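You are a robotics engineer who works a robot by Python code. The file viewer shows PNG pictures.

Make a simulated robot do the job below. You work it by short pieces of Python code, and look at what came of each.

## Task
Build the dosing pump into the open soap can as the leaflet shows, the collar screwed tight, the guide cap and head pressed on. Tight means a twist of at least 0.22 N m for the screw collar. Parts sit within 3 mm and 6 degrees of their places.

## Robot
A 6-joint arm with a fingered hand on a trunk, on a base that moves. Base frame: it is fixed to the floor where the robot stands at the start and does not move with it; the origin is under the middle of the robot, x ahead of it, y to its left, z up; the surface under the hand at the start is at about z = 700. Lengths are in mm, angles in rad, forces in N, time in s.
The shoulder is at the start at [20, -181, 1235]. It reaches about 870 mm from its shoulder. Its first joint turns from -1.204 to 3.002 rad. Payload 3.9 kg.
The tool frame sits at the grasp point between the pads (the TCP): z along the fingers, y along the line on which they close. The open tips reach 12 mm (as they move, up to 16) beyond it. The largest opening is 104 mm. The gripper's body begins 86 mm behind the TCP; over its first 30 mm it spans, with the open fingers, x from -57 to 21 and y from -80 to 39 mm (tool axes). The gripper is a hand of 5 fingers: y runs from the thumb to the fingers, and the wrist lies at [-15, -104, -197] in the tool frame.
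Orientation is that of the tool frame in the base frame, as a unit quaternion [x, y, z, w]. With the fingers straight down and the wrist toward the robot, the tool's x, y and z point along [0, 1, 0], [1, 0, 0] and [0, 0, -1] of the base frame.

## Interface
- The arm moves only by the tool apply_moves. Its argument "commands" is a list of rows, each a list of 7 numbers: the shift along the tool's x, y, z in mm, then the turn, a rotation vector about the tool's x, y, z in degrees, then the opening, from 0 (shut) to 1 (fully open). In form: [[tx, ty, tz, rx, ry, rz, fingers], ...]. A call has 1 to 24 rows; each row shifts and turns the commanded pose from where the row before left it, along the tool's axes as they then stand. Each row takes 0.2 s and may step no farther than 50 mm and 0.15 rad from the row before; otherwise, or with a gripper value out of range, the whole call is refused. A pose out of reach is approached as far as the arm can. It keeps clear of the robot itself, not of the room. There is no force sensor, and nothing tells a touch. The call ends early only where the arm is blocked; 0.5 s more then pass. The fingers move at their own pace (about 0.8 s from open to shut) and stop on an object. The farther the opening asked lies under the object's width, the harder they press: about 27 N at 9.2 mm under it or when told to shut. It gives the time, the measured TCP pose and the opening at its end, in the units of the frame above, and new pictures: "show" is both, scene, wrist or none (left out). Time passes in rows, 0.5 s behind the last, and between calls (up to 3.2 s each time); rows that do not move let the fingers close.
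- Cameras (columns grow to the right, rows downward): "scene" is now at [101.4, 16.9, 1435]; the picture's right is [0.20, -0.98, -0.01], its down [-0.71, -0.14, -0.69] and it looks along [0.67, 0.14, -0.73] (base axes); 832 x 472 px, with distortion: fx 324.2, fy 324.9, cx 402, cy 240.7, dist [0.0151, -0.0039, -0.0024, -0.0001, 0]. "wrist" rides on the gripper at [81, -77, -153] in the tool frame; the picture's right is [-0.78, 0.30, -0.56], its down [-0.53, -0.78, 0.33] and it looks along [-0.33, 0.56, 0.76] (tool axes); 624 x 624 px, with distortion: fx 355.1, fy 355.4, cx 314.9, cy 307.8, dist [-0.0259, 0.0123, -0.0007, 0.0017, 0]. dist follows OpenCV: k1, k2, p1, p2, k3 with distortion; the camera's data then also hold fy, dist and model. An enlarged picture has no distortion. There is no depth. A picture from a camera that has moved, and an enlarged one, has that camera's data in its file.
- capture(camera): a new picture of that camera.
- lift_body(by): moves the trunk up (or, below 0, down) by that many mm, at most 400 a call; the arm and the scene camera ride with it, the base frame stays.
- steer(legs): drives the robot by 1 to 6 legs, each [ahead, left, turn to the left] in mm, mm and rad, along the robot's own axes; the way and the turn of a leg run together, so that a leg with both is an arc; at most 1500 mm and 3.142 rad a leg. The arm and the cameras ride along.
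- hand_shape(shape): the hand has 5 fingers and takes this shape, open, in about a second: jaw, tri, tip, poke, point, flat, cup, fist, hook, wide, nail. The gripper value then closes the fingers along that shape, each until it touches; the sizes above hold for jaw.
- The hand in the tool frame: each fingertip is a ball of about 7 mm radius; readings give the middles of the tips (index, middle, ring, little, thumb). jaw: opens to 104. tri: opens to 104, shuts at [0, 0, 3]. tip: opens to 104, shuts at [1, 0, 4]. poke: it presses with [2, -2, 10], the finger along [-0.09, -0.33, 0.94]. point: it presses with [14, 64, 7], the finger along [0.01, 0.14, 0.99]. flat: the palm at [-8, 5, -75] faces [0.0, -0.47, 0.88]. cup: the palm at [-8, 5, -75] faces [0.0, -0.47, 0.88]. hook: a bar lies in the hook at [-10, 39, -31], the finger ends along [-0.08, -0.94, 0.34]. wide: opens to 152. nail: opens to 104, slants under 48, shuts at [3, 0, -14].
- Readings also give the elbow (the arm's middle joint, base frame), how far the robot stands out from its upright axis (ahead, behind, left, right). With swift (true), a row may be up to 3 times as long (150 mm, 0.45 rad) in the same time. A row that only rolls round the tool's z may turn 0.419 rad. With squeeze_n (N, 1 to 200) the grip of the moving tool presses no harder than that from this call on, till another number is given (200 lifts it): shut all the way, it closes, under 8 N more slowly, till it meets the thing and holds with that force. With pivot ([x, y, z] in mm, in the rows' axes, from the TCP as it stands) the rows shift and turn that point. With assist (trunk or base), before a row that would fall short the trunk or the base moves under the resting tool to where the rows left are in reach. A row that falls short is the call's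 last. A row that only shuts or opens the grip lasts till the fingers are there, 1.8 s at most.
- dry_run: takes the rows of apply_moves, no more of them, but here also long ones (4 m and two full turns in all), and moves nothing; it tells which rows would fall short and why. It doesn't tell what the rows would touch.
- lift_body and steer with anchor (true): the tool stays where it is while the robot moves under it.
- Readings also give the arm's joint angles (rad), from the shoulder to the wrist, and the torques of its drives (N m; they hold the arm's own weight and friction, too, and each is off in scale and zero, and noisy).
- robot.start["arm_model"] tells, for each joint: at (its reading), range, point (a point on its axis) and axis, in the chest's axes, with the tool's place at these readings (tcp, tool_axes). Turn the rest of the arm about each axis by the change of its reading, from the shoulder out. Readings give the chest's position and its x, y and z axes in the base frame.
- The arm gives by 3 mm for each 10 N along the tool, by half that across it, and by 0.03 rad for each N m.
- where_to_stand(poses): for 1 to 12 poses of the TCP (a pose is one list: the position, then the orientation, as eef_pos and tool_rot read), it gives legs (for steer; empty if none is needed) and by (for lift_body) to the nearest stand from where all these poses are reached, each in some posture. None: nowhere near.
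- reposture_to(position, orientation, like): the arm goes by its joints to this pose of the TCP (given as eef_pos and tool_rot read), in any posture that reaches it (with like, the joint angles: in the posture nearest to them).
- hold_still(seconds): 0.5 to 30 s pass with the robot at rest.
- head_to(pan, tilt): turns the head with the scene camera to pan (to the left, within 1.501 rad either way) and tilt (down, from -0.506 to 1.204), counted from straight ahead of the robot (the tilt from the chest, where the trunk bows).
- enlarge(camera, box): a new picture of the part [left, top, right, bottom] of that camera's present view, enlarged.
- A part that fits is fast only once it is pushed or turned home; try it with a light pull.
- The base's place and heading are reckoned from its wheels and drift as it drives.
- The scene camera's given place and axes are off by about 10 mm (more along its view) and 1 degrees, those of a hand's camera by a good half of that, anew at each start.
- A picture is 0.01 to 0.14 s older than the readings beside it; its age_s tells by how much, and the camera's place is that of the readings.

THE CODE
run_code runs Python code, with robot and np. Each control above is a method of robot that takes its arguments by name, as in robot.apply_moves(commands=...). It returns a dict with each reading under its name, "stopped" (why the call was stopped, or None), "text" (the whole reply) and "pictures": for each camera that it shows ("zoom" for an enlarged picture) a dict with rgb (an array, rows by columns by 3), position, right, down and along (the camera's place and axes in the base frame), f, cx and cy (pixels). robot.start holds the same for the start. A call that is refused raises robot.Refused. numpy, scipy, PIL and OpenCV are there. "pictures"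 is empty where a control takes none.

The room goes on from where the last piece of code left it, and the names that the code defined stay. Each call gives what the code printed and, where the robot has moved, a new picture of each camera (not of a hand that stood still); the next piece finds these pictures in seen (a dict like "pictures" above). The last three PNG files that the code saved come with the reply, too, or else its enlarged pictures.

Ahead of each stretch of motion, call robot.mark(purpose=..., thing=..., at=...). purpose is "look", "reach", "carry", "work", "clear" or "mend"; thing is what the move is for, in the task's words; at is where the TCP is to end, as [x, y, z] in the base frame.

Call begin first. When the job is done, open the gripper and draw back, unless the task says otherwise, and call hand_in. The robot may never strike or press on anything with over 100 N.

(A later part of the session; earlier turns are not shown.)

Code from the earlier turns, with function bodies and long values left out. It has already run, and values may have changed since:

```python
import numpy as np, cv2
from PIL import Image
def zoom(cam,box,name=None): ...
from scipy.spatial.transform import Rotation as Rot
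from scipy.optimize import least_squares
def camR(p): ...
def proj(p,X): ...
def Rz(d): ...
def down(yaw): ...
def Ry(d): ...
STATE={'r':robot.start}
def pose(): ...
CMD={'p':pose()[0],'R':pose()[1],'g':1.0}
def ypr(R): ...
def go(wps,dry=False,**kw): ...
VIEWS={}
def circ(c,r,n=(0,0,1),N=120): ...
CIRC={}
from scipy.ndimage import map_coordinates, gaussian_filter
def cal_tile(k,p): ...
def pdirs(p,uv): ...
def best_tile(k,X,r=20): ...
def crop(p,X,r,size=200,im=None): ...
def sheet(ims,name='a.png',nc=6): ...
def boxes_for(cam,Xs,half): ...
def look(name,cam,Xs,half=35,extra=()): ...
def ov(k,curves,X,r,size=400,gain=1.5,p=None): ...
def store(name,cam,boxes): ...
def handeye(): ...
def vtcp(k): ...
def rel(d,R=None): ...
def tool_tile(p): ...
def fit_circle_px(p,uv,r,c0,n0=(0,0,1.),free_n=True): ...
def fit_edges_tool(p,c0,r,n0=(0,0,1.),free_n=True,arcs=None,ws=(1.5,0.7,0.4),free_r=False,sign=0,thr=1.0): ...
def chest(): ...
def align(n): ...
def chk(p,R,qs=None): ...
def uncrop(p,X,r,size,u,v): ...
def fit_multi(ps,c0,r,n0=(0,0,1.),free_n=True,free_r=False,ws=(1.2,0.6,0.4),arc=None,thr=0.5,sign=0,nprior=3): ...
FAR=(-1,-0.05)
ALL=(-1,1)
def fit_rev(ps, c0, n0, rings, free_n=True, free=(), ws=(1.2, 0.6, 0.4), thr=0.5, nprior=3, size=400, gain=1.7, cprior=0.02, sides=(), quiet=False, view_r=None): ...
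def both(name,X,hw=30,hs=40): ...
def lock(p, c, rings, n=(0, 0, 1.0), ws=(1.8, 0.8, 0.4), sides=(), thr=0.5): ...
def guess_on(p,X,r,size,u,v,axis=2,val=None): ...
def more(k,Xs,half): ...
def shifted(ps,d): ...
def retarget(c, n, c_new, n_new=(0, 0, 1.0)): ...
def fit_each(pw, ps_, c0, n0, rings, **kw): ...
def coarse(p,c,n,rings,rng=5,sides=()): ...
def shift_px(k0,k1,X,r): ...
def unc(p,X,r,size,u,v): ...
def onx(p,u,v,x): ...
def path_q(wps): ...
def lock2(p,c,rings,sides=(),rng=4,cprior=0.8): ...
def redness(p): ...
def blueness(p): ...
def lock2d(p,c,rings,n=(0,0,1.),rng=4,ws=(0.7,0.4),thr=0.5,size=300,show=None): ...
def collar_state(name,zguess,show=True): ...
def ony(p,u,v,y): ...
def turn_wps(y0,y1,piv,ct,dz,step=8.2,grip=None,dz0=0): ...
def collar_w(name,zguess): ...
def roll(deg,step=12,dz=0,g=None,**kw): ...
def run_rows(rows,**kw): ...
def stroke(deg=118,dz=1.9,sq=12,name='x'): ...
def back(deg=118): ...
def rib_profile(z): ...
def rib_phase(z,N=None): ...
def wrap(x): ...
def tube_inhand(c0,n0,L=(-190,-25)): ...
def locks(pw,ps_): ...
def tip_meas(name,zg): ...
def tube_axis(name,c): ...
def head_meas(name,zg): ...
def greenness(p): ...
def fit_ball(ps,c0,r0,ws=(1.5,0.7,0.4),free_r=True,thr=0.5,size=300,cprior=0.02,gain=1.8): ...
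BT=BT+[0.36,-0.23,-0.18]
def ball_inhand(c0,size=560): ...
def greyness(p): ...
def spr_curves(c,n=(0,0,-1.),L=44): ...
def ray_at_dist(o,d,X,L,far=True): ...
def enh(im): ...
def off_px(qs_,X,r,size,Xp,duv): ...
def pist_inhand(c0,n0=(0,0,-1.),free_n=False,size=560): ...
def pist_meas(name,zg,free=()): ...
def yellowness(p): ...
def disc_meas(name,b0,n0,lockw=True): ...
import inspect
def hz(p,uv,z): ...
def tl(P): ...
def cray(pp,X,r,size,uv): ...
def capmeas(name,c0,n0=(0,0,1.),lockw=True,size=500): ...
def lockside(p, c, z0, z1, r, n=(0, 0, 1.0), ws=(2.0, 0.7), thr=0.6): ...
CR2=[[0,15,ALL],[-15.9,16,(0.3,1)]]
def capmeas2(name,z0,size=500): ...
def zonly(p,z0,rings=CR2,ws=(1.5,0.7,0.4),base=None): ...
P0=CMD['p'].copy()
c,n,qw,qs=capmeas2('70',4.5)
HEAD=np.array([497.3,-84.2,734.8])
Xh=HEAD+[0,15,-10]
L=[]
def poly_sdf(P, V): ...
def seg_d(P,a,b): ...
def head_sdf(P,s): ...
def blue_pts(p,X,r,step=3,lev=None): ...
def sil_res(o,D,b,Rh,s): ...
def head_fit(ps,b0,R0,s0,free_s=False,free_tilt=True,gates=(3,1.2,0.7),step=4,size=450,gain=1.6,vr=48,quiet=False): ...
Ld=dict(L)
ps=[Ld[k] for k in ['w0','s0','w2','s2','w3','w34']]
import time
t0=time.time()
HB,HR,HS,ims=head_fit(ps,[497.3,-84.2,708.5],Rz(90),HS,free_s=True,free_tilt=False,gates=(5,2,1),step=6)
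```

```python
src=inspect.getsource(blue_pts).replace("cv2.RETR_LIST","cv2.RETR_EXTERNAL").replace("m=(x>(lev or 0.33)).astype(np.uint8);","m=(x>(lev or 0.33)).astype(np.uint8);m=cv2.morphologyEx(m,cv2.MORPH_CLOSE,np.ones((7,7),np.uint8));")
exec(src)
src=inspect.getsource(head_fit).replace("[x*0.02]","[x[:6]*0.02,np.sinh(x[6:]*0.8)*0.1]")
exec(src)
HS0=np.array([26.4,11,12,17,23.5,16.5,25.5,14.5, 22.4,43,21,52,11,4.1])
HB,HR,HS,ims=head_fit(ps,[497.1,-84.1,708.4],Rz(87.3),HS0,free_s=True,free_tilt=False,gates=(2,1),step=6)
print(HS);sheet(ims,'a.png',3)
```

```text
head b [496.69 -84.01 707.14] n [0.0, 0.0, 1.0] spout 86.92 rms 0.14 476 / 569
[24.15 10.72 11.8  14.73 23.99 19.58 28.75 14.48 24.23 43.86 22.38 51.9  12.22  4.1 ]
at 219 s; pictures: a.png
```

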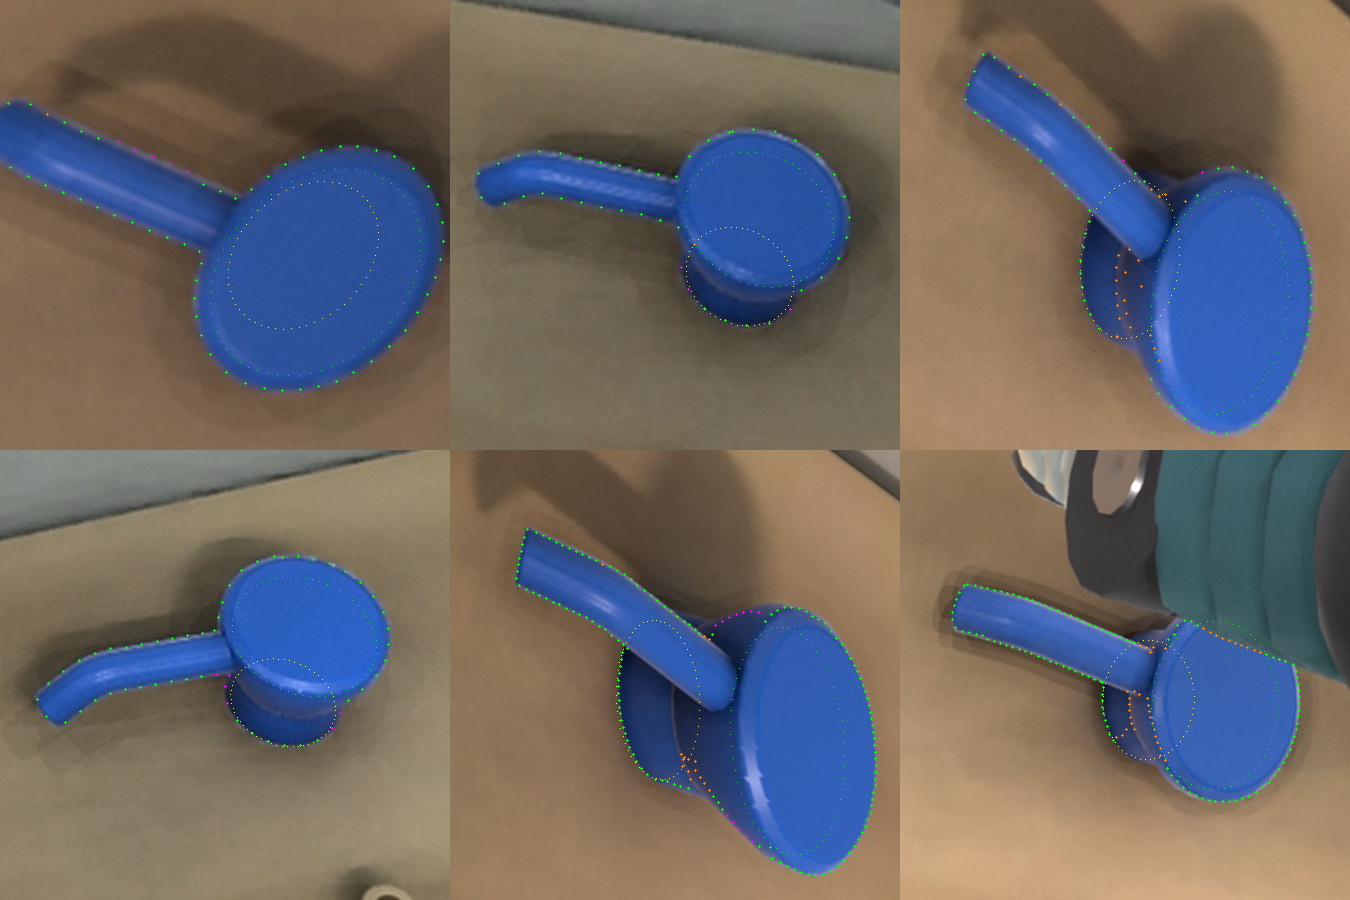

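```python
def head_sdf(P,s):
    H,r0,z1,r2,z2,_,_,r4,zs0,xb,zb,xt,zt,rs=s
    z2=min(z2,H-0.5);r4=min(r4,r2-0.3)
    V=np.array([(-20,0),(r0,0),(r0,z1),(r2,z2),(r4+0.72*(r2-r4),z2+0.72*(H-z2)),(r4,H),(-20,H)],float)
    d=poly_sdf(np.stack([np.hypot(P[...,0],P[...,1]),P[...,2]],-1),V)
    a,b,c=np.array([5,0,zs0]),np.array([xb,0,zb]),np.array([xt,0,zt]);e=(c-b)/np.linalg.norm(c-b)
    d2=np.maximum(seg_d(P,b,c+10*e)-rs,(P-c)@e)
    return np.minimum(d,np.minimum(seg_d(P,a,b)-rs,d2))
HS0=np.array([27,11,12,17,24.5,0,0,15, 23,43.5,21.5,52,11,4.1])
HB,HR,HS,ims=head_fit(ps,[496.9,-84.05,708.2],Rz(87.),HS0,free_s=True,free_tilt=False,gates=(1.5,0.8),step=4)
print(HS);sheet(ims,'a.png',3)
```

```text
head b [497.36 -84.04 707.84] n [0.0, 0.0, 1.0] spout 87.91 rms 0.19 701 / 852
[27.76 11.59  9.89 17.04 24.77  0.    0.   15.85 22.4  44.17 21.82 51.9  11.62  4.1 ]
at 219 s; pictures: a.png
```

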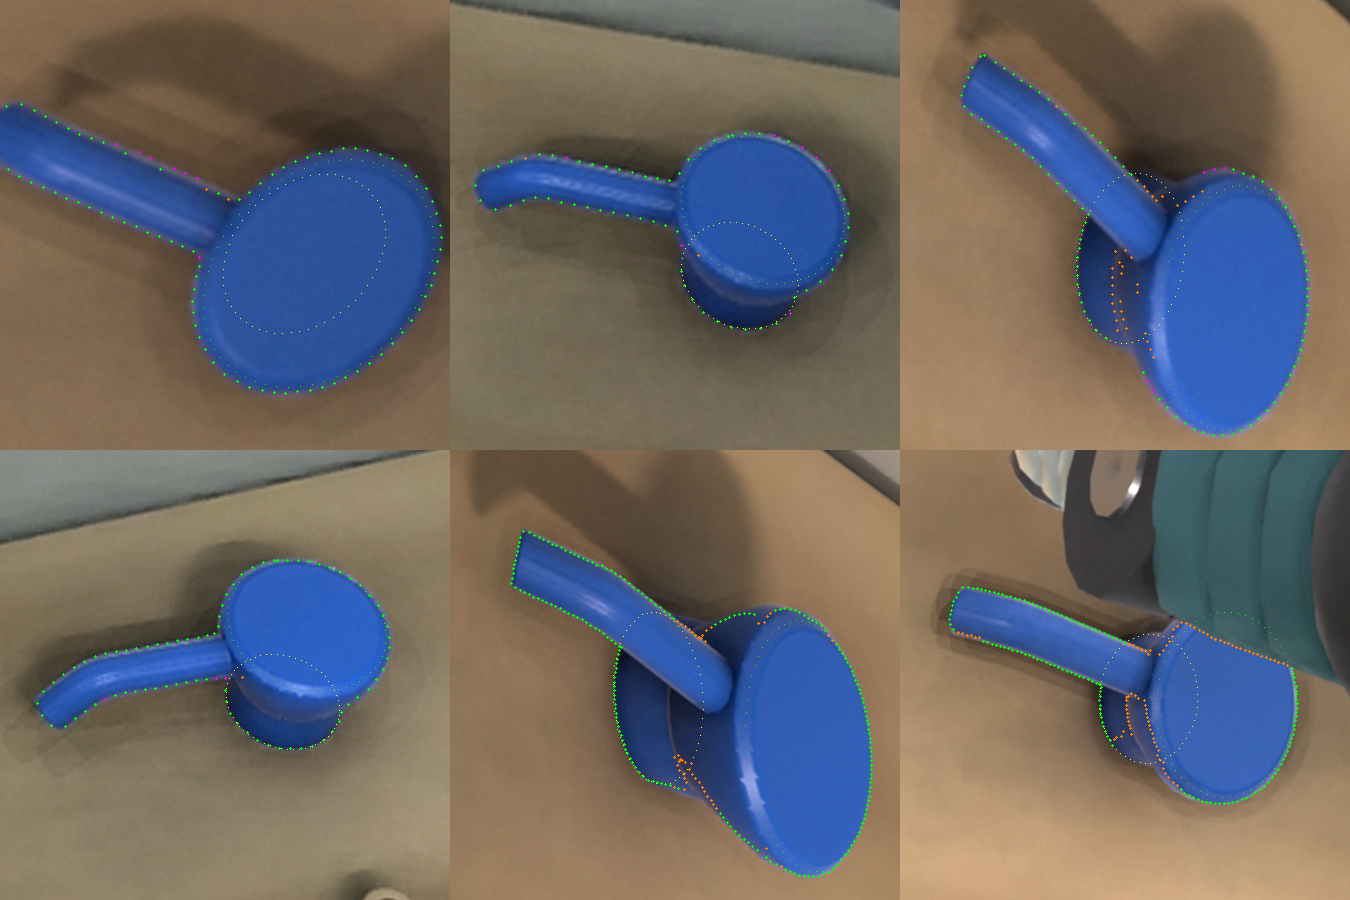

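```python
print(CIRC['pistO'])
t=Ld['s35'];Image.fromarray(np.clip(t['rgb']*1.5,0,255).astype(np.uint8)).save('a.png')
Rh_=down(-22)
HT=HB+[0,0,HS[0]];print(HT)
P1=CMD['p']+[0,0,-4.3]
wp=[(P1,None,0.41,10),(P1+[0,0,50],None,0.43,17),((632,200,1085),down(52)@Ry(-3),0.44,30),((610,120,1050),down(15),0.45,40),((585,30,980),down(-15),0.45,45),((530,-55,860),Rh_,0.45,45),((499,-82,790),Rh_,0.45,40),(HT+[0,0,25],Rh_,0.45,20),(HT,Rh_,0.45,20)]
print(path_q(wp))
```

```text
[453.2  291.47 771.67   4.2 ]
[497.36 -84.04 735.59]
[[ 644.27  256.81 1021.86    0.81    0.36    1.29    0.75   -1.63   -0.87    0.      0.38]
 [ 644.27  256.81 1038.53    0.83    0.36    1.31    0.75   -1.66   -0.85    0.      0.35]
 [ 644.27  256.81 1055.2     0.86    0.36    1.32    0.75   -1.69   -0.83    0.      0.31]
 [ 644.27  256.81 1071.86    0.88    0.37    1.33    0.76   -1.72   -0.82    0.      0.28]
 [ 640.18  237.88 1076.24    0.83    0.41    1.42    0.76   -1.71   -0.67    0.      0.3 ]
 [ 636.09  218.94 1080.62    0.79    0.45    1.49    0.75   -1.7    -0.54    0.      0.31]
 [ 632.    200.   1085.      0.75    0.5     1.56    0.74   -1.69   -0.4     0.      0.32]
 [ 627.6   184.   1078.      0.68    0.54    1.62    0.71   -1.65   -0.27    0.      0.35]
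 [ 623.2   168.   1071.      0.62    0.57    1.67    0.68   -1.62   -0.13    0.      0.39]
 [ 618.8   152.   1064.      0.56    0.61    1.72    0.64   -1.59   -0.      0.      0.42]
 [ 614.4   136.   1057.      0.5     0.64    1.76    0.6    -1.57    0.13    0.      0.44]
 [ 610.    120.   1050.      0.45    0.67    1.78    0.55   -1.55    0.27    0.      0.45]
 [ 603.75   97.5  1032.5     0.36    0.71    1.81    0.5    -1.51    0.41    0.      0.5 ]
 [ 597.5    75.   1015.      0.28    0.74    1.82    0.45   -1.47    0.55    0.      0.53]
 [ 591.25   52.5   997.5     0.21    0.77    1.81    0.4    -1.45    0.69    0.      0.56]
 [ 585.     30.    980.      0.15    0.79    1.8     0.35   -1.43    0.82    0.      0.58]
 [ 571.25    8.75  950.      0.02    0.85    1.8     0.36   -1.32    0.92    0.      0.69]
 [ 557.5   -12.5   920.     -0.1     0.89    1.78    0.35   -1.22    1.      0.      0.74]
 [ 543.75  -33.75  890.     -0.19    0.91    1.74    0.33   -1.12    1.08    0.      0.77]
 [ 530.    -55.    860.     -0.26    0.91    1.69    0.29   -1.02    1.13    0.      0.83]
 [ 519.67  -64.    836.67   -0.29    0.88    1.64    0.26   -0.96    1.13    0.      0.86]
 [ 509.33  -73.    813.33   -0.31    0.84    1.59    0.23   -0.89    1.13    0.      0.82]
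 [ 499.    -82.    790.     -0.32    0.8     1.53    0.19   -0.82    1.12    0.      0.78]
 [ 498.18  -83.02  775.3    -0.29    0.76    1.48    0.17   -0.79    1.09    0.      0.74]
 [ 497.36  -84.04  760.59   -0.27    0.72    1.42    0.15   -0.76    1.06    0.      0.7 ]
 [ 497.36  -84.04  748.09   -0.24    0.69    1.37    0.13   -0.73    1.04    0.      0.67]
 [ 497.36  -84.04  735.59   -0.21    0.66    1.32    0.12   -0.7     1.02    0.      0.64]]
at 219 s; pictures: a.png
```

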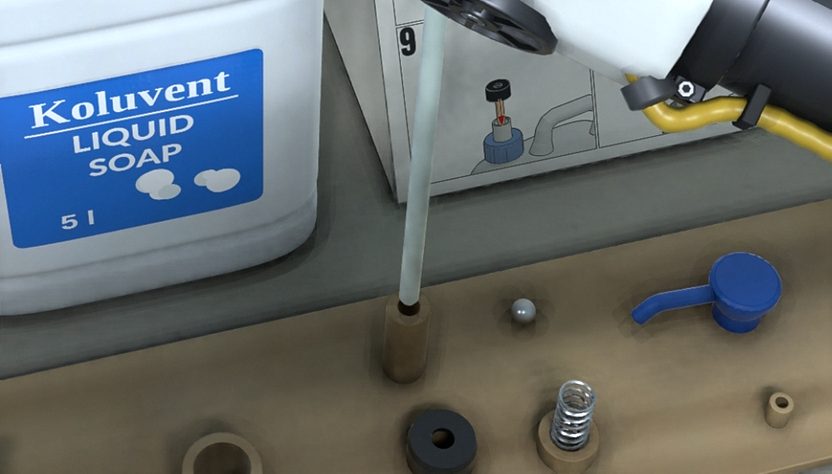

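```python
print(hz(t,[(780,403)],725))
robot.mark(purpose='clear',thing='guide cap',at=[float(x) for x in P1+[0,0,50]])
go([(P1,None,0.0,10),(None,None,0.41,10),(P1+[0,0,50],None,0.43,17)],squeeze_n=6)
hov=HT+[1,-1.5,24]
wp=[((628,200,1085),down(52)@Ry(-3),0.44,30),((595,120,1050),down(15),0.45,40),((555,30,975),down(-15),0.45,45),((517,-55,860),Rh_,0.45,45),((499,-83,795),Rh_,0.45,40),(hov,Rh_,0.45,20)]
pq=path_q(wp);print(pq[:,4].max(),pq[:,9].max(),pq[:,10].min())
pw_,ps_=both('71',BT+[0,0,12],44,58)
qs=shifted([ps_],[0.34,0.1,0.42])[0]
print(zonly(qs,4))
qw,i1=lock2d(pw_,BT+[0,0,4.05],CR2,rng=3,thr=0.4);qs,i2=lock2d(ps_,BT+[0,0,4.05],CR2,rng=3,thr=0.4)
c,n,fr,ims=fit_rev([qw,qs],BT+[0,0,31.3],[0,0,1],[[0,4,ALL],[-1.5,5,FAR]],sides=[[-24,-3,5]],ws=(1.2,0.6,0.4),view_r=36,size=500)
print(c-BT);sheet(ims,'a.png',2);STEM=(c.copy(),n.copy())
```

```text
[[436.93 -76.83 725.  ]]
t 221.6 stopped None pos [ 643.3  257.7 1072.5] ypr [73.89 -6.37  0.02] gap 44.7 | meas-cmd [-0.97  0.89  0.64] [ 0.08 -0.1  -0.11]
  q [0.871, 0.363, 0.0, 1.36, 0.757, -1.73, -0.803] tau [22.46, 6.02, 0.32, 7.98, -0.09, 0.39, 0.01]
0.9663465744209286 2.2521525468747432e-11 0.2936695882694831
(array([ 4.15, -0.12]), 143, 148)
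lock [ 0.29 -0.97 -0.02] inl 155 / 159
lock [ 0.28 -0.02  0.35] inl 143 / 148
fit [ 644.1   256.7  1052.46] n [0.013, 0.001, 1.0] free [] rms 0.48 inl 345 / 398
[-0.16 -0.07 31.04]
at 222 s; pictures: scene, wrist, a.png
```

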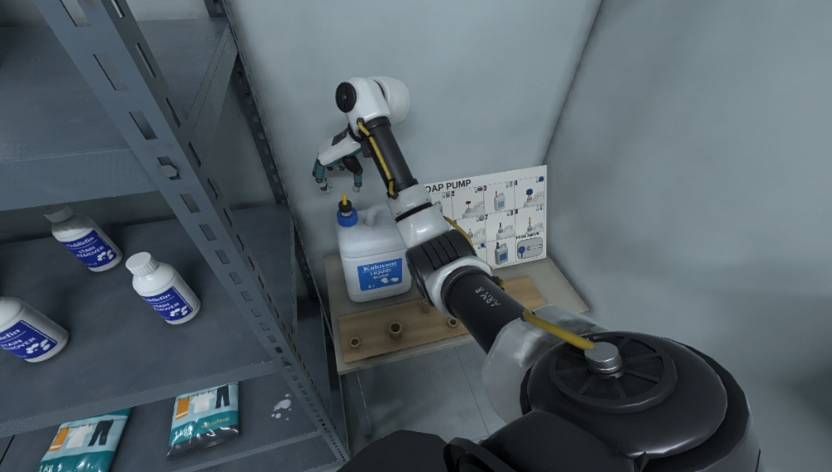

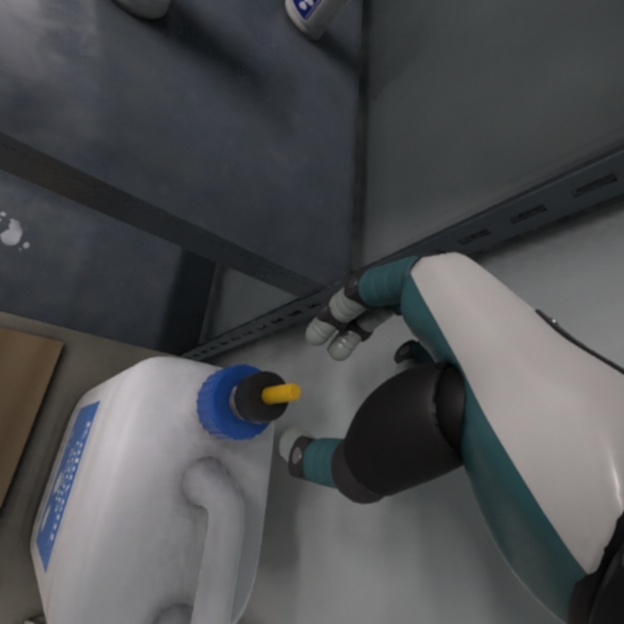

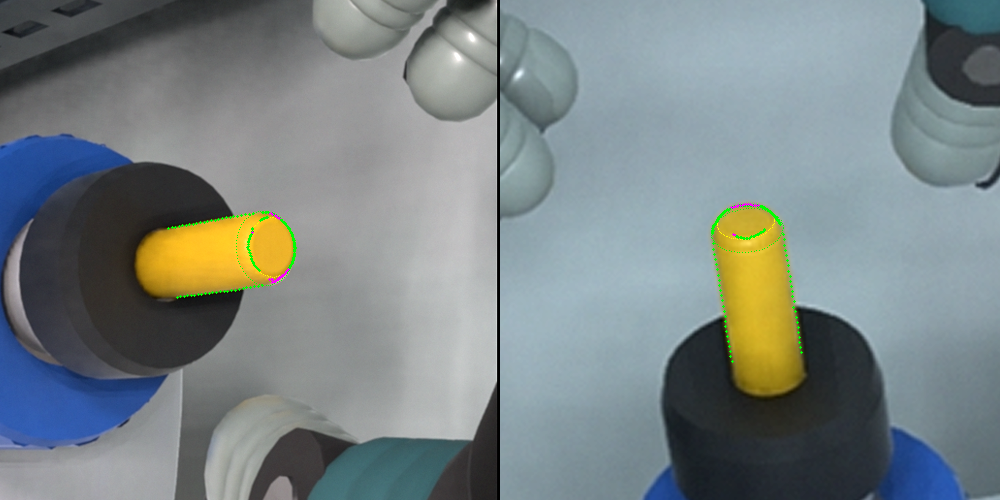

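```python
robot.mark(purpose='reach',thing='pump head',at=[float(x) for x in HT])
go(wp)
pw_,ps_=both('72',HB+[0,15,14],48,70)
b,Rh,_,ims=head_fit([pw_],HB,HR,HS,free_tilt=False,gates=(3,1.2,0.7),size=600)
sheet(ims+[ov(None,[circ(HT,15.8,N=80)],HB+[0,15,14],70,600,1.6,ps_)],'a.png',2)
```

```text
t 226.6 stopped None pos [498.3 -84.4 757.8] ypr [-21.76   0.25  -0.03] gap 46.4 | meas-cmd [-0.06  1.14 -1.79] [ 0.22 -0.13  0.24]
  q [-0.264, 0.716, 0.0, 1.419, 0.145, -0.759, 1.059] tau [6.0, 14.17, -0.06, 5.46, -0.99, 0.23, -0.08]
head b [497.63 -83.28 706.91] n [0.0, 0.0, 1.0] spout 87.64 rms 0.17 233 / 300
at 227 s; pictures: scene, wrist, a.png
```

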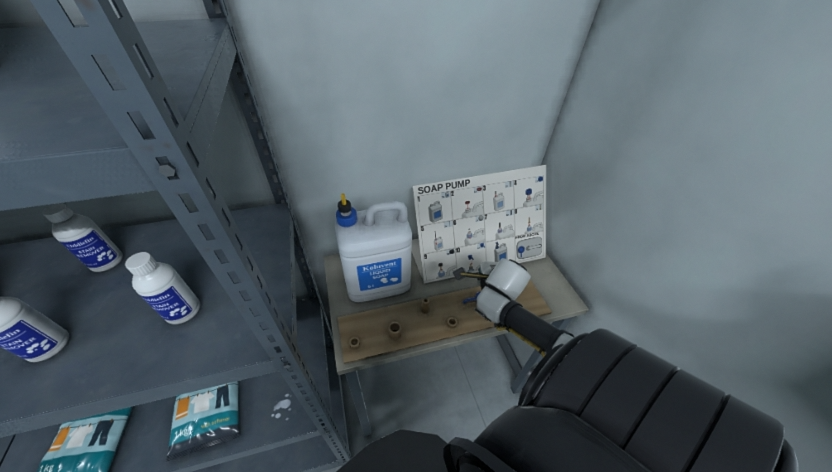

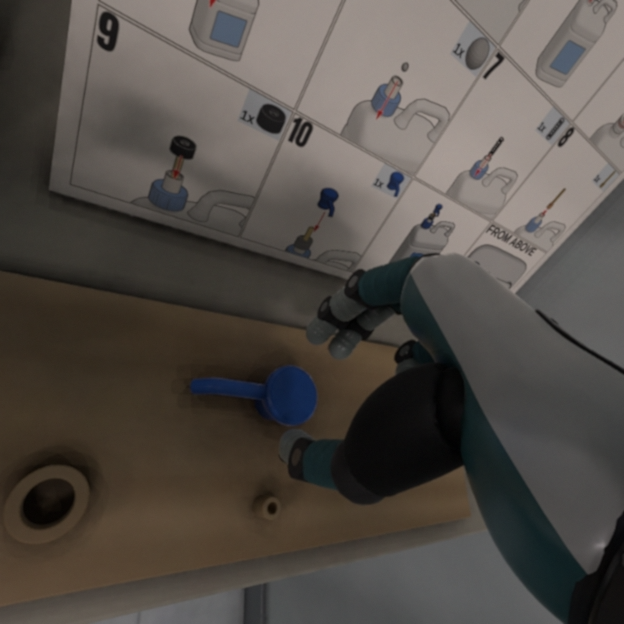

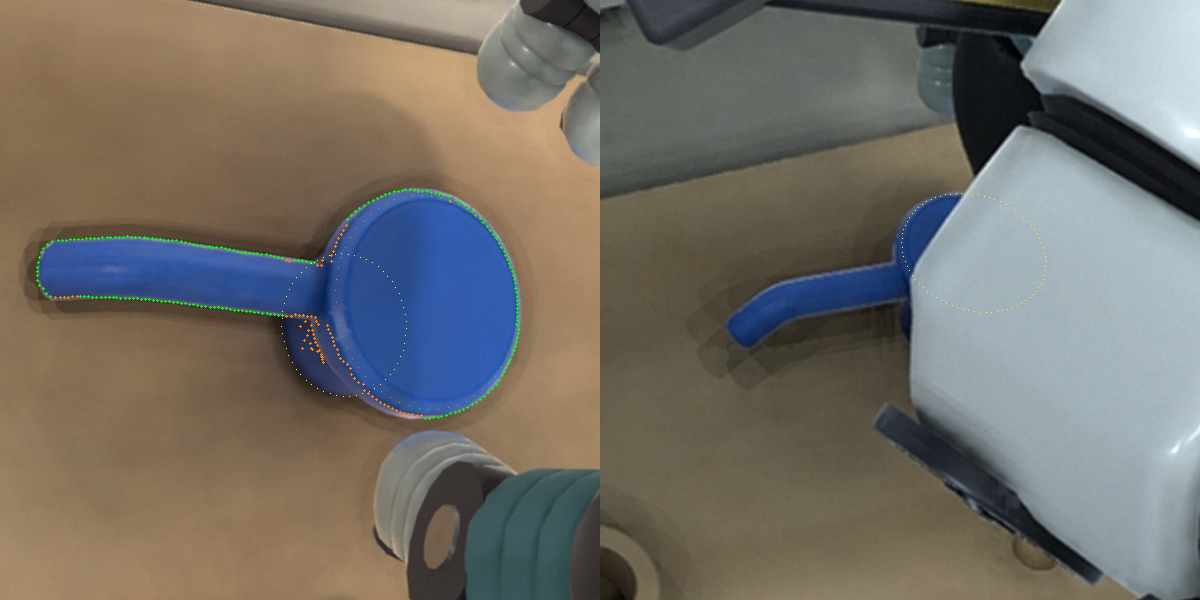

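```python
_bp=blue_pts
def blue_pts(p,X,r,step=3,lev=None):
    return _bp(p,X,r,step,lev or (0.3 if p['rgb'].shape[1]>700 else 0.1))
b,Rh,_,ims=head_fit([pw_],HB,HR,HS,free_tilt=False,gates=(3,1.2,0.7),size=624)
z=zoom('wrist',[375,165,479,269])
sheet(ims+[np.clip(z['rgb']*2.0,0,255).astype(np.uint8)],'a.png',2)
v=vtcp('w72');print(v[0],'head top in tool',v[1].T@(b+[0,0,HS[0]]-v[0]))
Z72=z
```

```text
head b [497.52 -82.58 708.43] n [0.0, 0.0, 1.0] spout 87.93 rms 0.18 282 / 386
[498.57 -84.08 757.28] head top in tool [ 0.91 -1.55 21.1 ]
at 227 s; pictures: a.png
```

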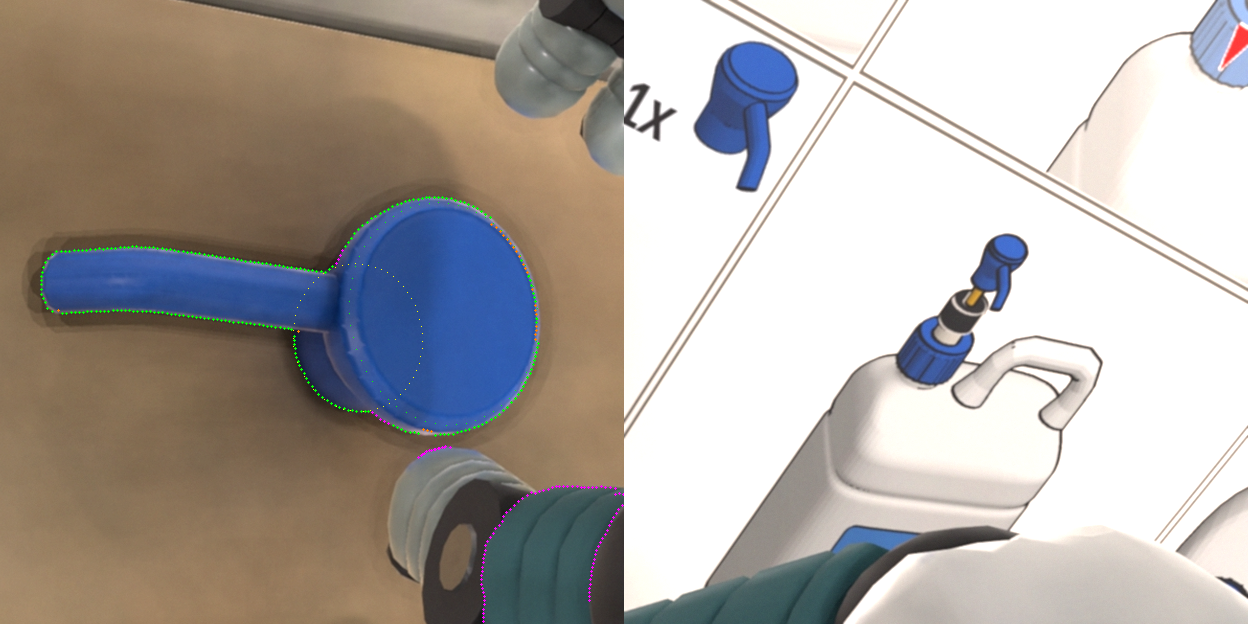

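```python
d=v[1]@(np.array([0.91,-1.55,21.1])-np.array([0.3,0.3,0.2]))
go([(CMD['p']+d*[1,1,0.55],None,0.45,12),(CMD['p']+d,None,0.43,6)])
pw_,ps_=both('73',HB+[0,15,14],48,70)
b,Rh,_,ims=head_fit([pw_],HB,HR,HS,free_tilt=False,gates=(3,1.2,0.7),size=624)
v=vtcp('w73');print(v[0],'head top in tool',v[1].T@(b+[0,0,HS[0]]-v[0]),STATE['r']['fingertips'])
sheet(ims,'a.png',1)
```

```text
t 227.5 stopped None pos [497.6 -82.4 738.1] ypr [-21.76   0.25  -0.03] gap 45.0 | meas-cmd [ 0.68  1.81 -0.59] [ 0.22 -0.13  0.24]
  q [-0.223, 0.665, 0.0, 1.342, 0.113, -0.712, 1.028] tau [5.56, 14.19, 0.17, 6.16, -1.17, 0.33, 0.03]
head b [497.69 -83.34 707.53] n [0.0, 0.0, 1.0] spout 87.84 rms 0.15 268 / 393
[497.83 -83.18 737.66] head top in tool [-0.21 -0.07  2.37] [[8.9, 30.3, 3.6], [-9.0, 28.9, 3.4], [-24.6, -7.7, -54.5], [-35.9, -8.3, -61.7], [0.2, -29.4, 2.5]]
at 228 s; pictures: scene, wrist, a.png
```

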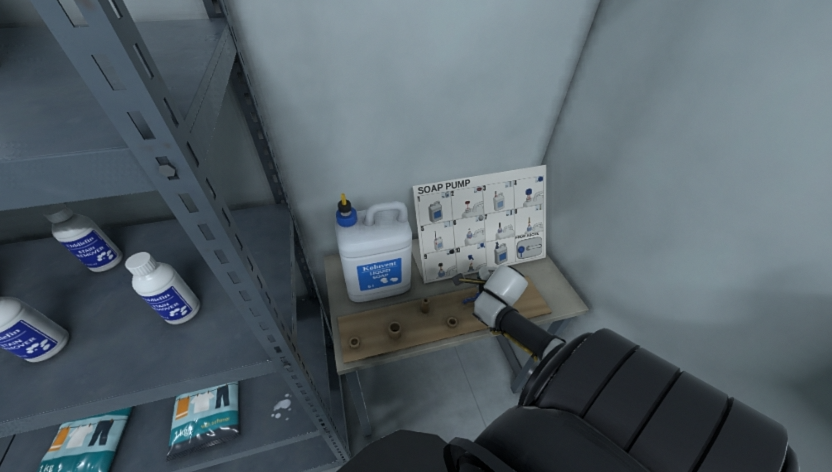

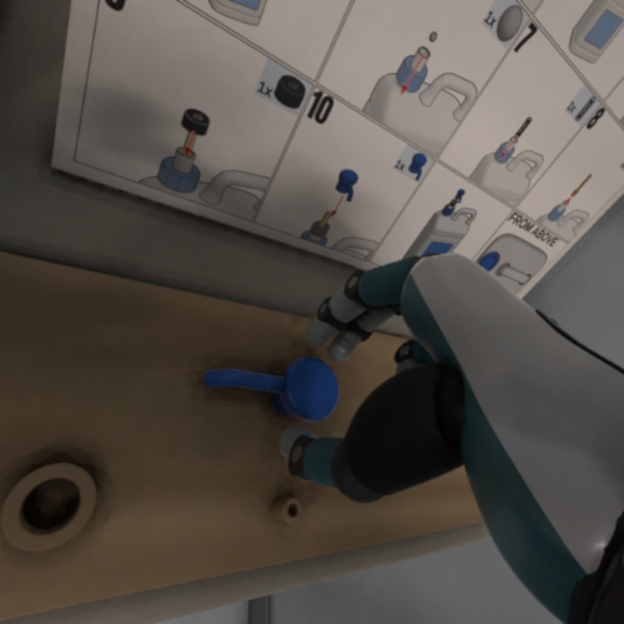

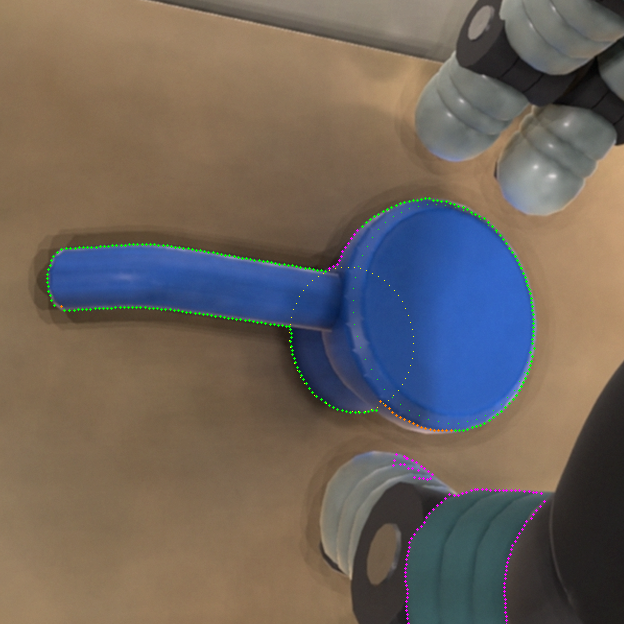

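```python
go([(CMD['p']+[0,-0.2,-2.8],None,0.39,6),(None,None,0.39,6),(None,None,0,6)],squeeze_n=6)
pw_,ps_=both('74',HB+[0,15,14],48,70)
b,Rh,_,ims=head_fit([pw_],HB,HR,HS,free_tilt=True,gates=(3,1.2,0.7),size=624)
v=vtcp('w74');print(v[0],'head top in tool',v[1].T@(b+Rh[:,2]*HS[0]-v[0]),STATE['r']['fingertips'])
sheet(ims,'a.png',1)
```

```text
t 228.9 stopped None pos [496.2 -84.  735.4] ypr [-21.92   0.25  -0.03] gap 28.0 | meas-cmd [-0.72  0.41 -0.49] [ 0.22 -0.13  0.08]
  q [-0.216, 0.656, 0.0, 1.328, 0.108, -0.707, 1.025] tau [5.37, 13.55, 0.04, 5.79, -1.08, 0.28, -0.05]
head b [497.5  -84.29 707.89] n [-0.004, 0.002, 1.0] spout 89.36 rms 0.16 264 / 417
[497.43 -83.71 735.32] head top in tool [-0.5   0.16 -0.33] [[8.7, 21.8, 3.9], [-9.0, 22.1, 3.3], [-26.1, -6.9, -56.0], [-35.5, -8.3, -62.0], [0.4, -22.3, 2.5]]
at 229 s; pictures: scene, wrist, a.png
```

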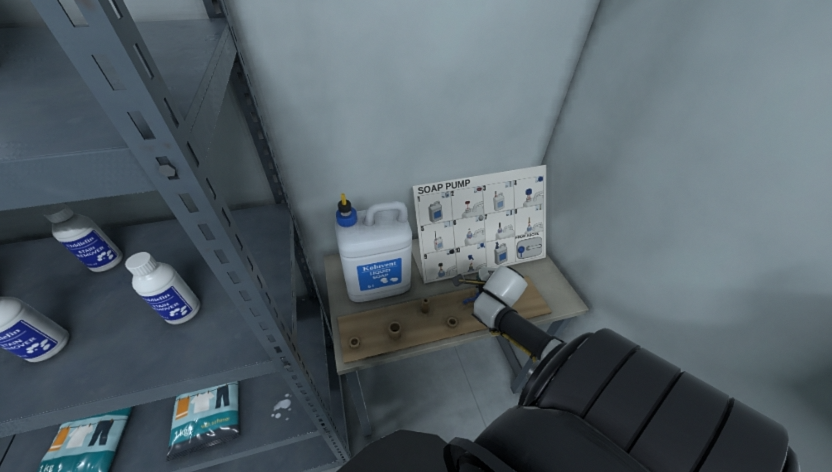

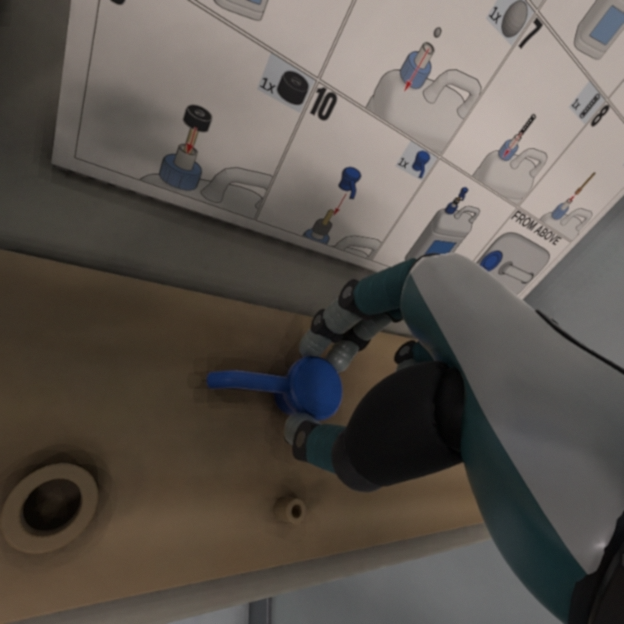

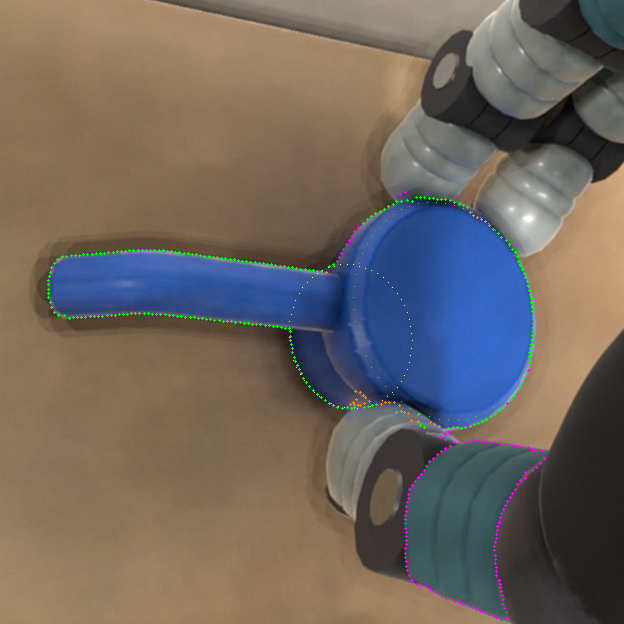

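```python
HIN=(v[1].T@(b-v[0]),v[1].T@Rh)
robot.mark(purpose='carry',thing='pump head onto the piston stem',at=[float(x) for x in BT+[0,0,45]])
go([(CMD['p']+[0,0,8],None,0,8),(CMD['p']+[0,0,24],None,0,16)])
def head_in_hand(name,size=624):
    p,R=pose();pw_=cal_tile('w'+name,look('w'+name,'wrist',[p+R@(HIN[0]+HIN[1]@[15,0,14])],[48])['tiles'][0]);v=vtcp('w'+name)
    b,Rh,_,ims=head_fit([pw_],v[0]+v[1]@HIN[0],v[1]@HIN[1],HS,free_tilt=True,gates=(3,1.2,0.7),size=size)
    print('head top in tool',v[1].T@(b+Rh[:,2]*HS[0]-v[0]),'axis',(v[1].T@Rh[:,2]).round(3).tolist())
    return b,Rh,v,ims
b,Rh,v,ims=head_in_hand('75');sheet(ims,'a.png',1)
```

```text
t 229.8 stopped None pos [496.7 -83.5 760.2] ypr [-21.92   0.28  -0.19] gap 28.0 | meas-cmd [-0.22  0.91  0.31] [ 0.19 -0.28  0.08]
  q [-0.272, 0.719, 0.0, 1.433, 0.141, -0.764, 1.07] tau [5.31, 14.58, 0.42, 5.68, -0.97, 0.14, -0.09]
head b [497.66 -84.52 731.51] n [0.0, -0.014, 1.0] spout 88.67 rms 0.17 263 / 403
head top in tool [-0.94  1.09  0.12] axis [-0.009, 0.008, -1.0]
at 230 s; pictures: scene, wrist, a.png
```

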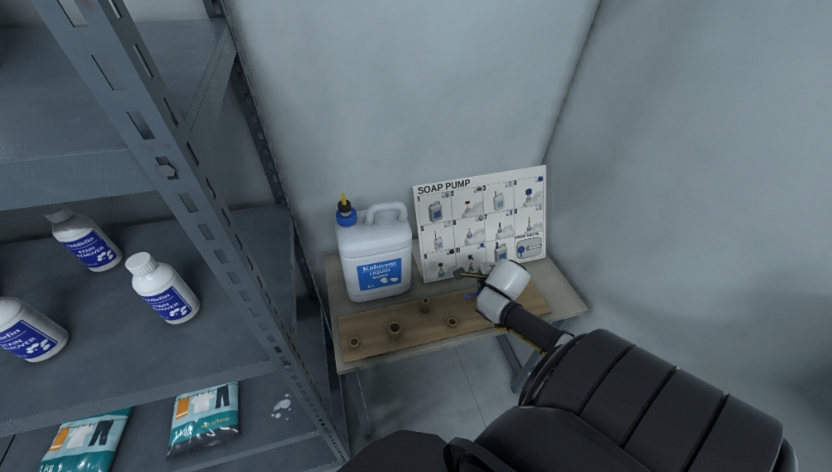

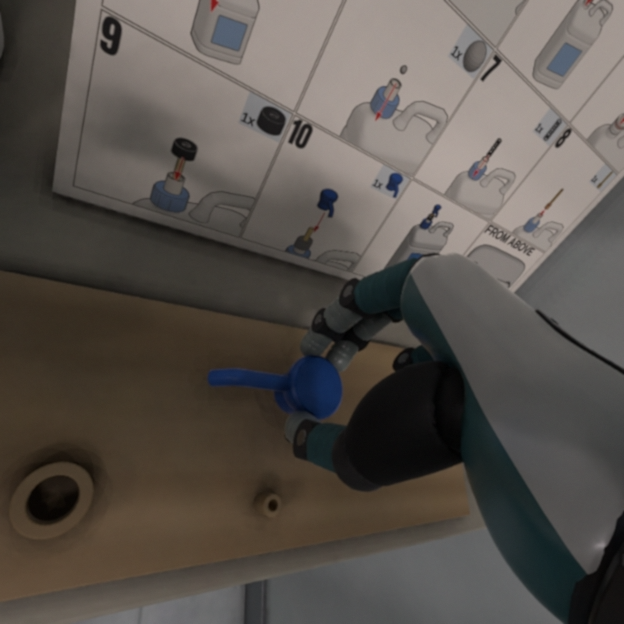

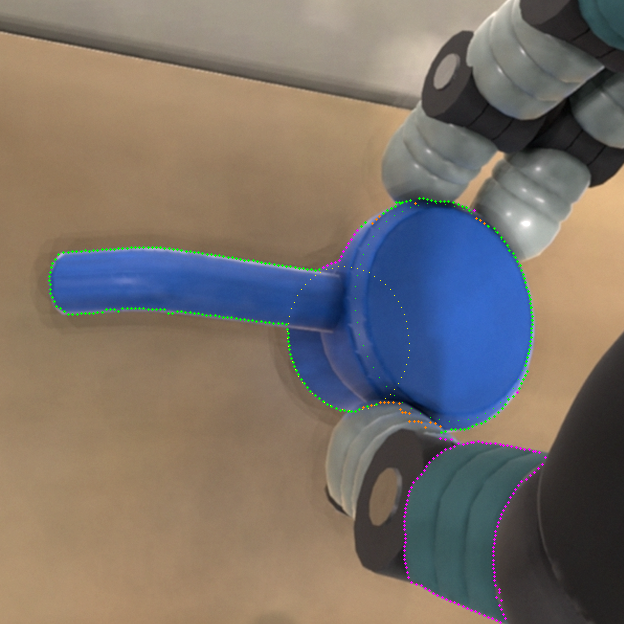

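```python
HIN=(v[1].T@(b-v[0]),v[1].T@Rh)
Rn=Rz(180.5)@HIN[1].T
print(ypr(Rn))
hov=BT+[0,0,39]-Rn@HIN[0]+[0.0,0.3,0]
wp=[((499,-83,800),Rh_,0,30),((517,-55,865),Rh_,0,40),((555,30,985),down(-15),0,42),((595,120,1068),down(15),0,40),((622,200,1100),down(50),0,30),((640,246,1097),Rn,0,20),(hov,Rn,0,10)]
pq=path_q(wp);print(hov,len(pq),pq[:,4].max(),pq[:,9].max(),pq[:,10].min())
go(wp)
pw_,ps_=both('76',BT+[-8,0,32],56,66)
sheet([ov(None,[circ(BT+[0,0,4.05],15,N=80)],BT+[-8,0,32],56,600,1.6,pw_),ov(None,[circ(BT+[0,0,4.05],15,N=80)],BT+[-8,0,32],60,600,1.6,ps_)],'a.png',2)
```

```text
[69.92 -0.52 -0.44]
[ 643.01  256.37 1088.28] 22 0.9719545346112262 1.39879428201161e-12 0.22889496837371626
t 235.2 stopped None pos [ 642.5  257.4 1087.6] ypr [69.85 -0.82 -0.61] gap 27.2 | meas-cmd [-0.51  1.03 -0.68] [ 0.06 -0.35 -0.08]
  q [0.925, 0.38, 0.0, 1.311, 0.796, -1.765, -0.696] tau [22.2, 6.25, 0.38, 8.36, -0.02, 0.38, 0.02]
at 235 s; pictures: scene, wrist, a.png
```

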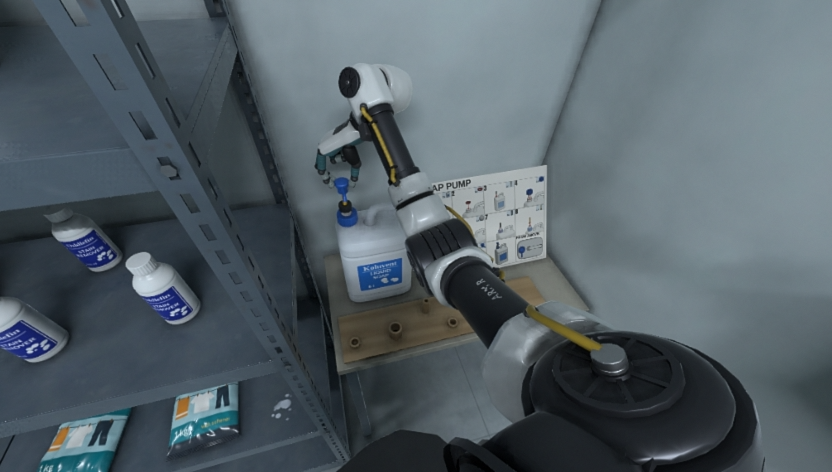

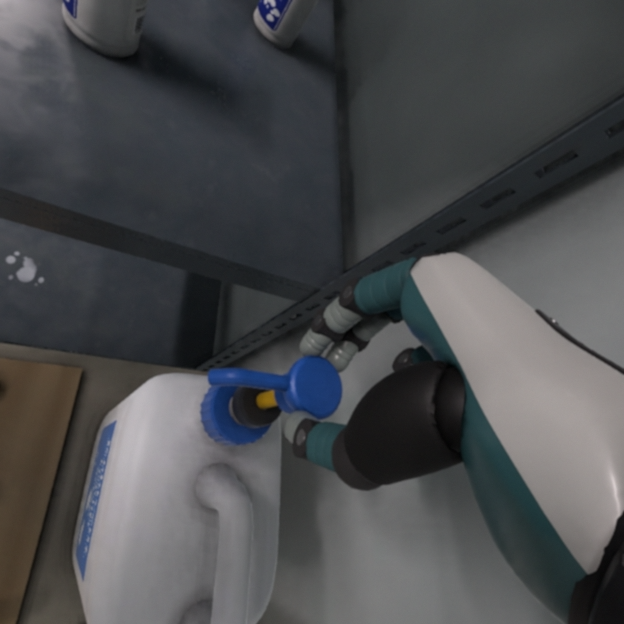

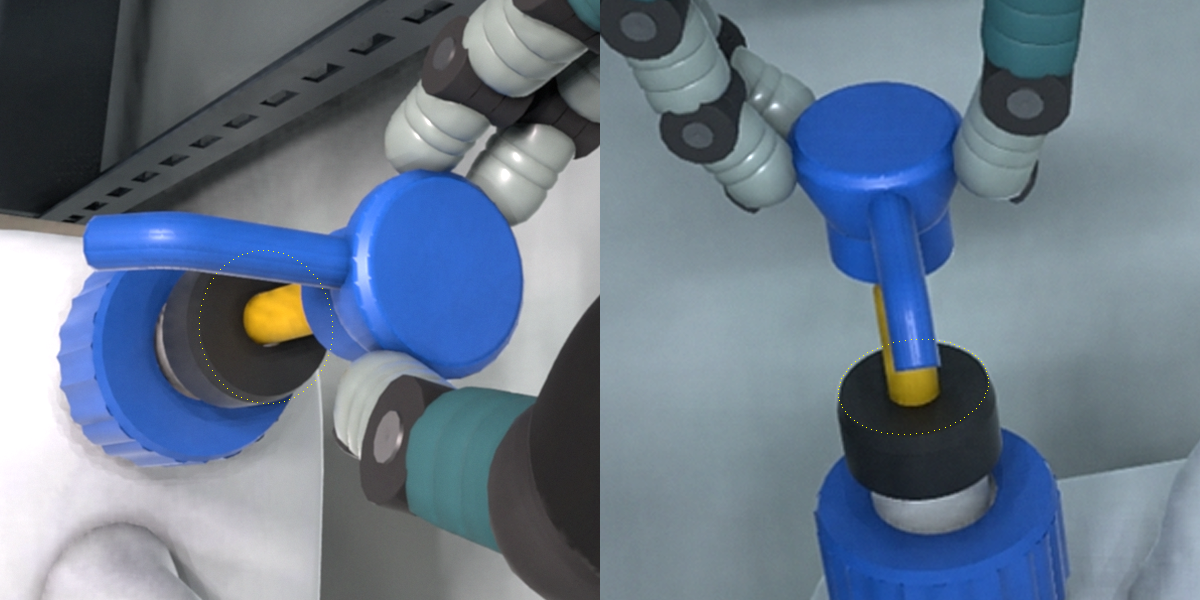

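```python
CT=BT+[0,0,4.05]
qw,i1=lock2d(pw_,CT,[[0,15,ALL],[0,5.2,(0.2,1)],[-15.9,16,(0.3,1)]],rng=2,thr=0.4);qs,i2=lock2d(ps_,CT,CR2,rng=2,thr=0.4)
v=vtcp('w76');t=v[0]+qw['position']-pw_['position']
b,Rh,s_,ims=head_fit([qw,qs],t+v[1]@HIN[0],v[1]@HIN[1],HS,free_tilt=True,gates=(2,1.0,0.6),size=600)
print(b-BT)
b2,Rh2,s_,ims2=head_fit([qw,qs],b,Rh,HS,free_s=True,free_tilt=True,gates=(1.0,0.6),size=600,step=5)
print(b2-BT,s_)
sheet(ims2,'a.png',2);sheet([i1,i2],'b.png',2)
```

```text
lock [ 0.25 -1.33 -0.11] inl 160 / 178
lock [0.3  0.06 0.38] inl 143 / 149
head b [ 644.16  256.76 1060.18] n [-0.004, -0.026, 1.0] spout -179.7 rms 0.19 295 / 1035
[-0.1  -0.01 38.76]
head b [ 644.31  256.62 1060.95] n [-0.019, -0.022, 1.0] spout 179.99 rms 0.14 249 / 833
[ 0.05 -0.15 39.53] [27.63 11.9  11.19 17.   23.02 -0.    0.   15.61 21.16 43.94 20.78 51.96 11.89  4.11]
at 235 s; pictures: a.png, b.png
```

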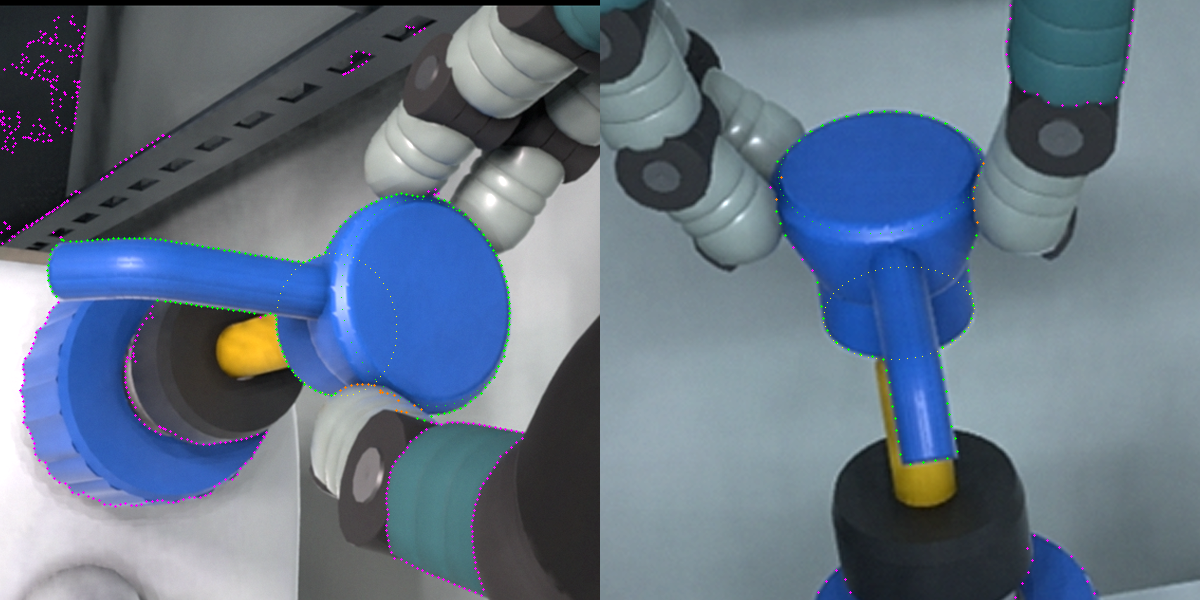

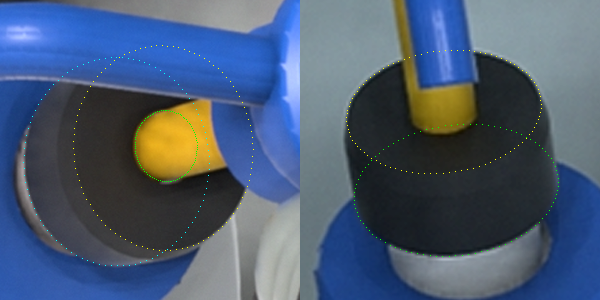

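```python
HS=0.5*(HS+s_);HS[1]=11.85
def headmeas(name,b0,R0,size=600,lockw=True):
    pw_,ps_=both(name,0.5*(b0+BT)+[-8,0,12],56,66)
    qs=shifted([ps_],[0.3,0.06,0.38])[0]
    try:
        qw,i1=lock2d(pw_,CT,[[0,15,(0,1)],[-15.9,16,(0.3,1)]],rng=2.5,thr=0.4)
    except Exception as e:
        print(e);qw=shifted([pw_],[0.3,-1.0,0])[0]
    v=vtcp('w'+name);t=v[0]+qw['position']-pw_['position']
    b0=t+v[1]@HIN[0] if b0 is None or lockw else b0
    b,Rh,_,ims=head_fit([qw,qs],b0,R0,HS,free_tilt=True,gates=(3,1.2,0.6),size=size)
    print('bottom-BT',b-BT,'top-BT',b[2]+HS[0]-BT[2],'top in tool',v[1].T@(b+Rh[:,2]*HS[0]-t),'axis',(v[1].T@Rh[:,2]).round(3).tolist())
    sheet(ims,'a.png',2)
    return b,Rh,qw,qs
bm=0.5*(b+b2);nm=0.5*(Rh[:,2]+Rh2[:,2])
tgt=BT+[-0.15,-0.07,33.3]
p1,R1=retarget(bm,nm/np.linalg.norm(nm),tgt)
go([(p1,R1,0,3)])
b,Rh,qw,qs=headmeas('77',tgt,Rz(180.3))
```

```text
t 236.1 stopped None pos [ 642.2  256.9 1082.8] ypr [69.85 -0.35  0.64] gap 27.2 | meas-cmd [-0.99 -0.13  0.37] [ 0.43 -0.14 -0.08]
  q [0.935, 0.365, 0.0, 1.279, 0.766, -1.772, -0.707] tau [22.45, 4.33, -0.04, 8.6, -0.17, 0.35, 0.04]
lock [ 1.01 -0.38  0.45] inl 89 / 91
head b [ 644.08  257.33 1055.65] n [-0.001, -0.001, 1.0] spout -179.9 rms 0.15 300 / 1229
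bottom-BT [-0.18  0.56 34.23] top-BT 61.923262829440546 top in tool [-0.78  0.69 -0.27] axis [-0.006, -0.013, -1.0]
at 236 s; pictures: scene, wrist, a.png
```

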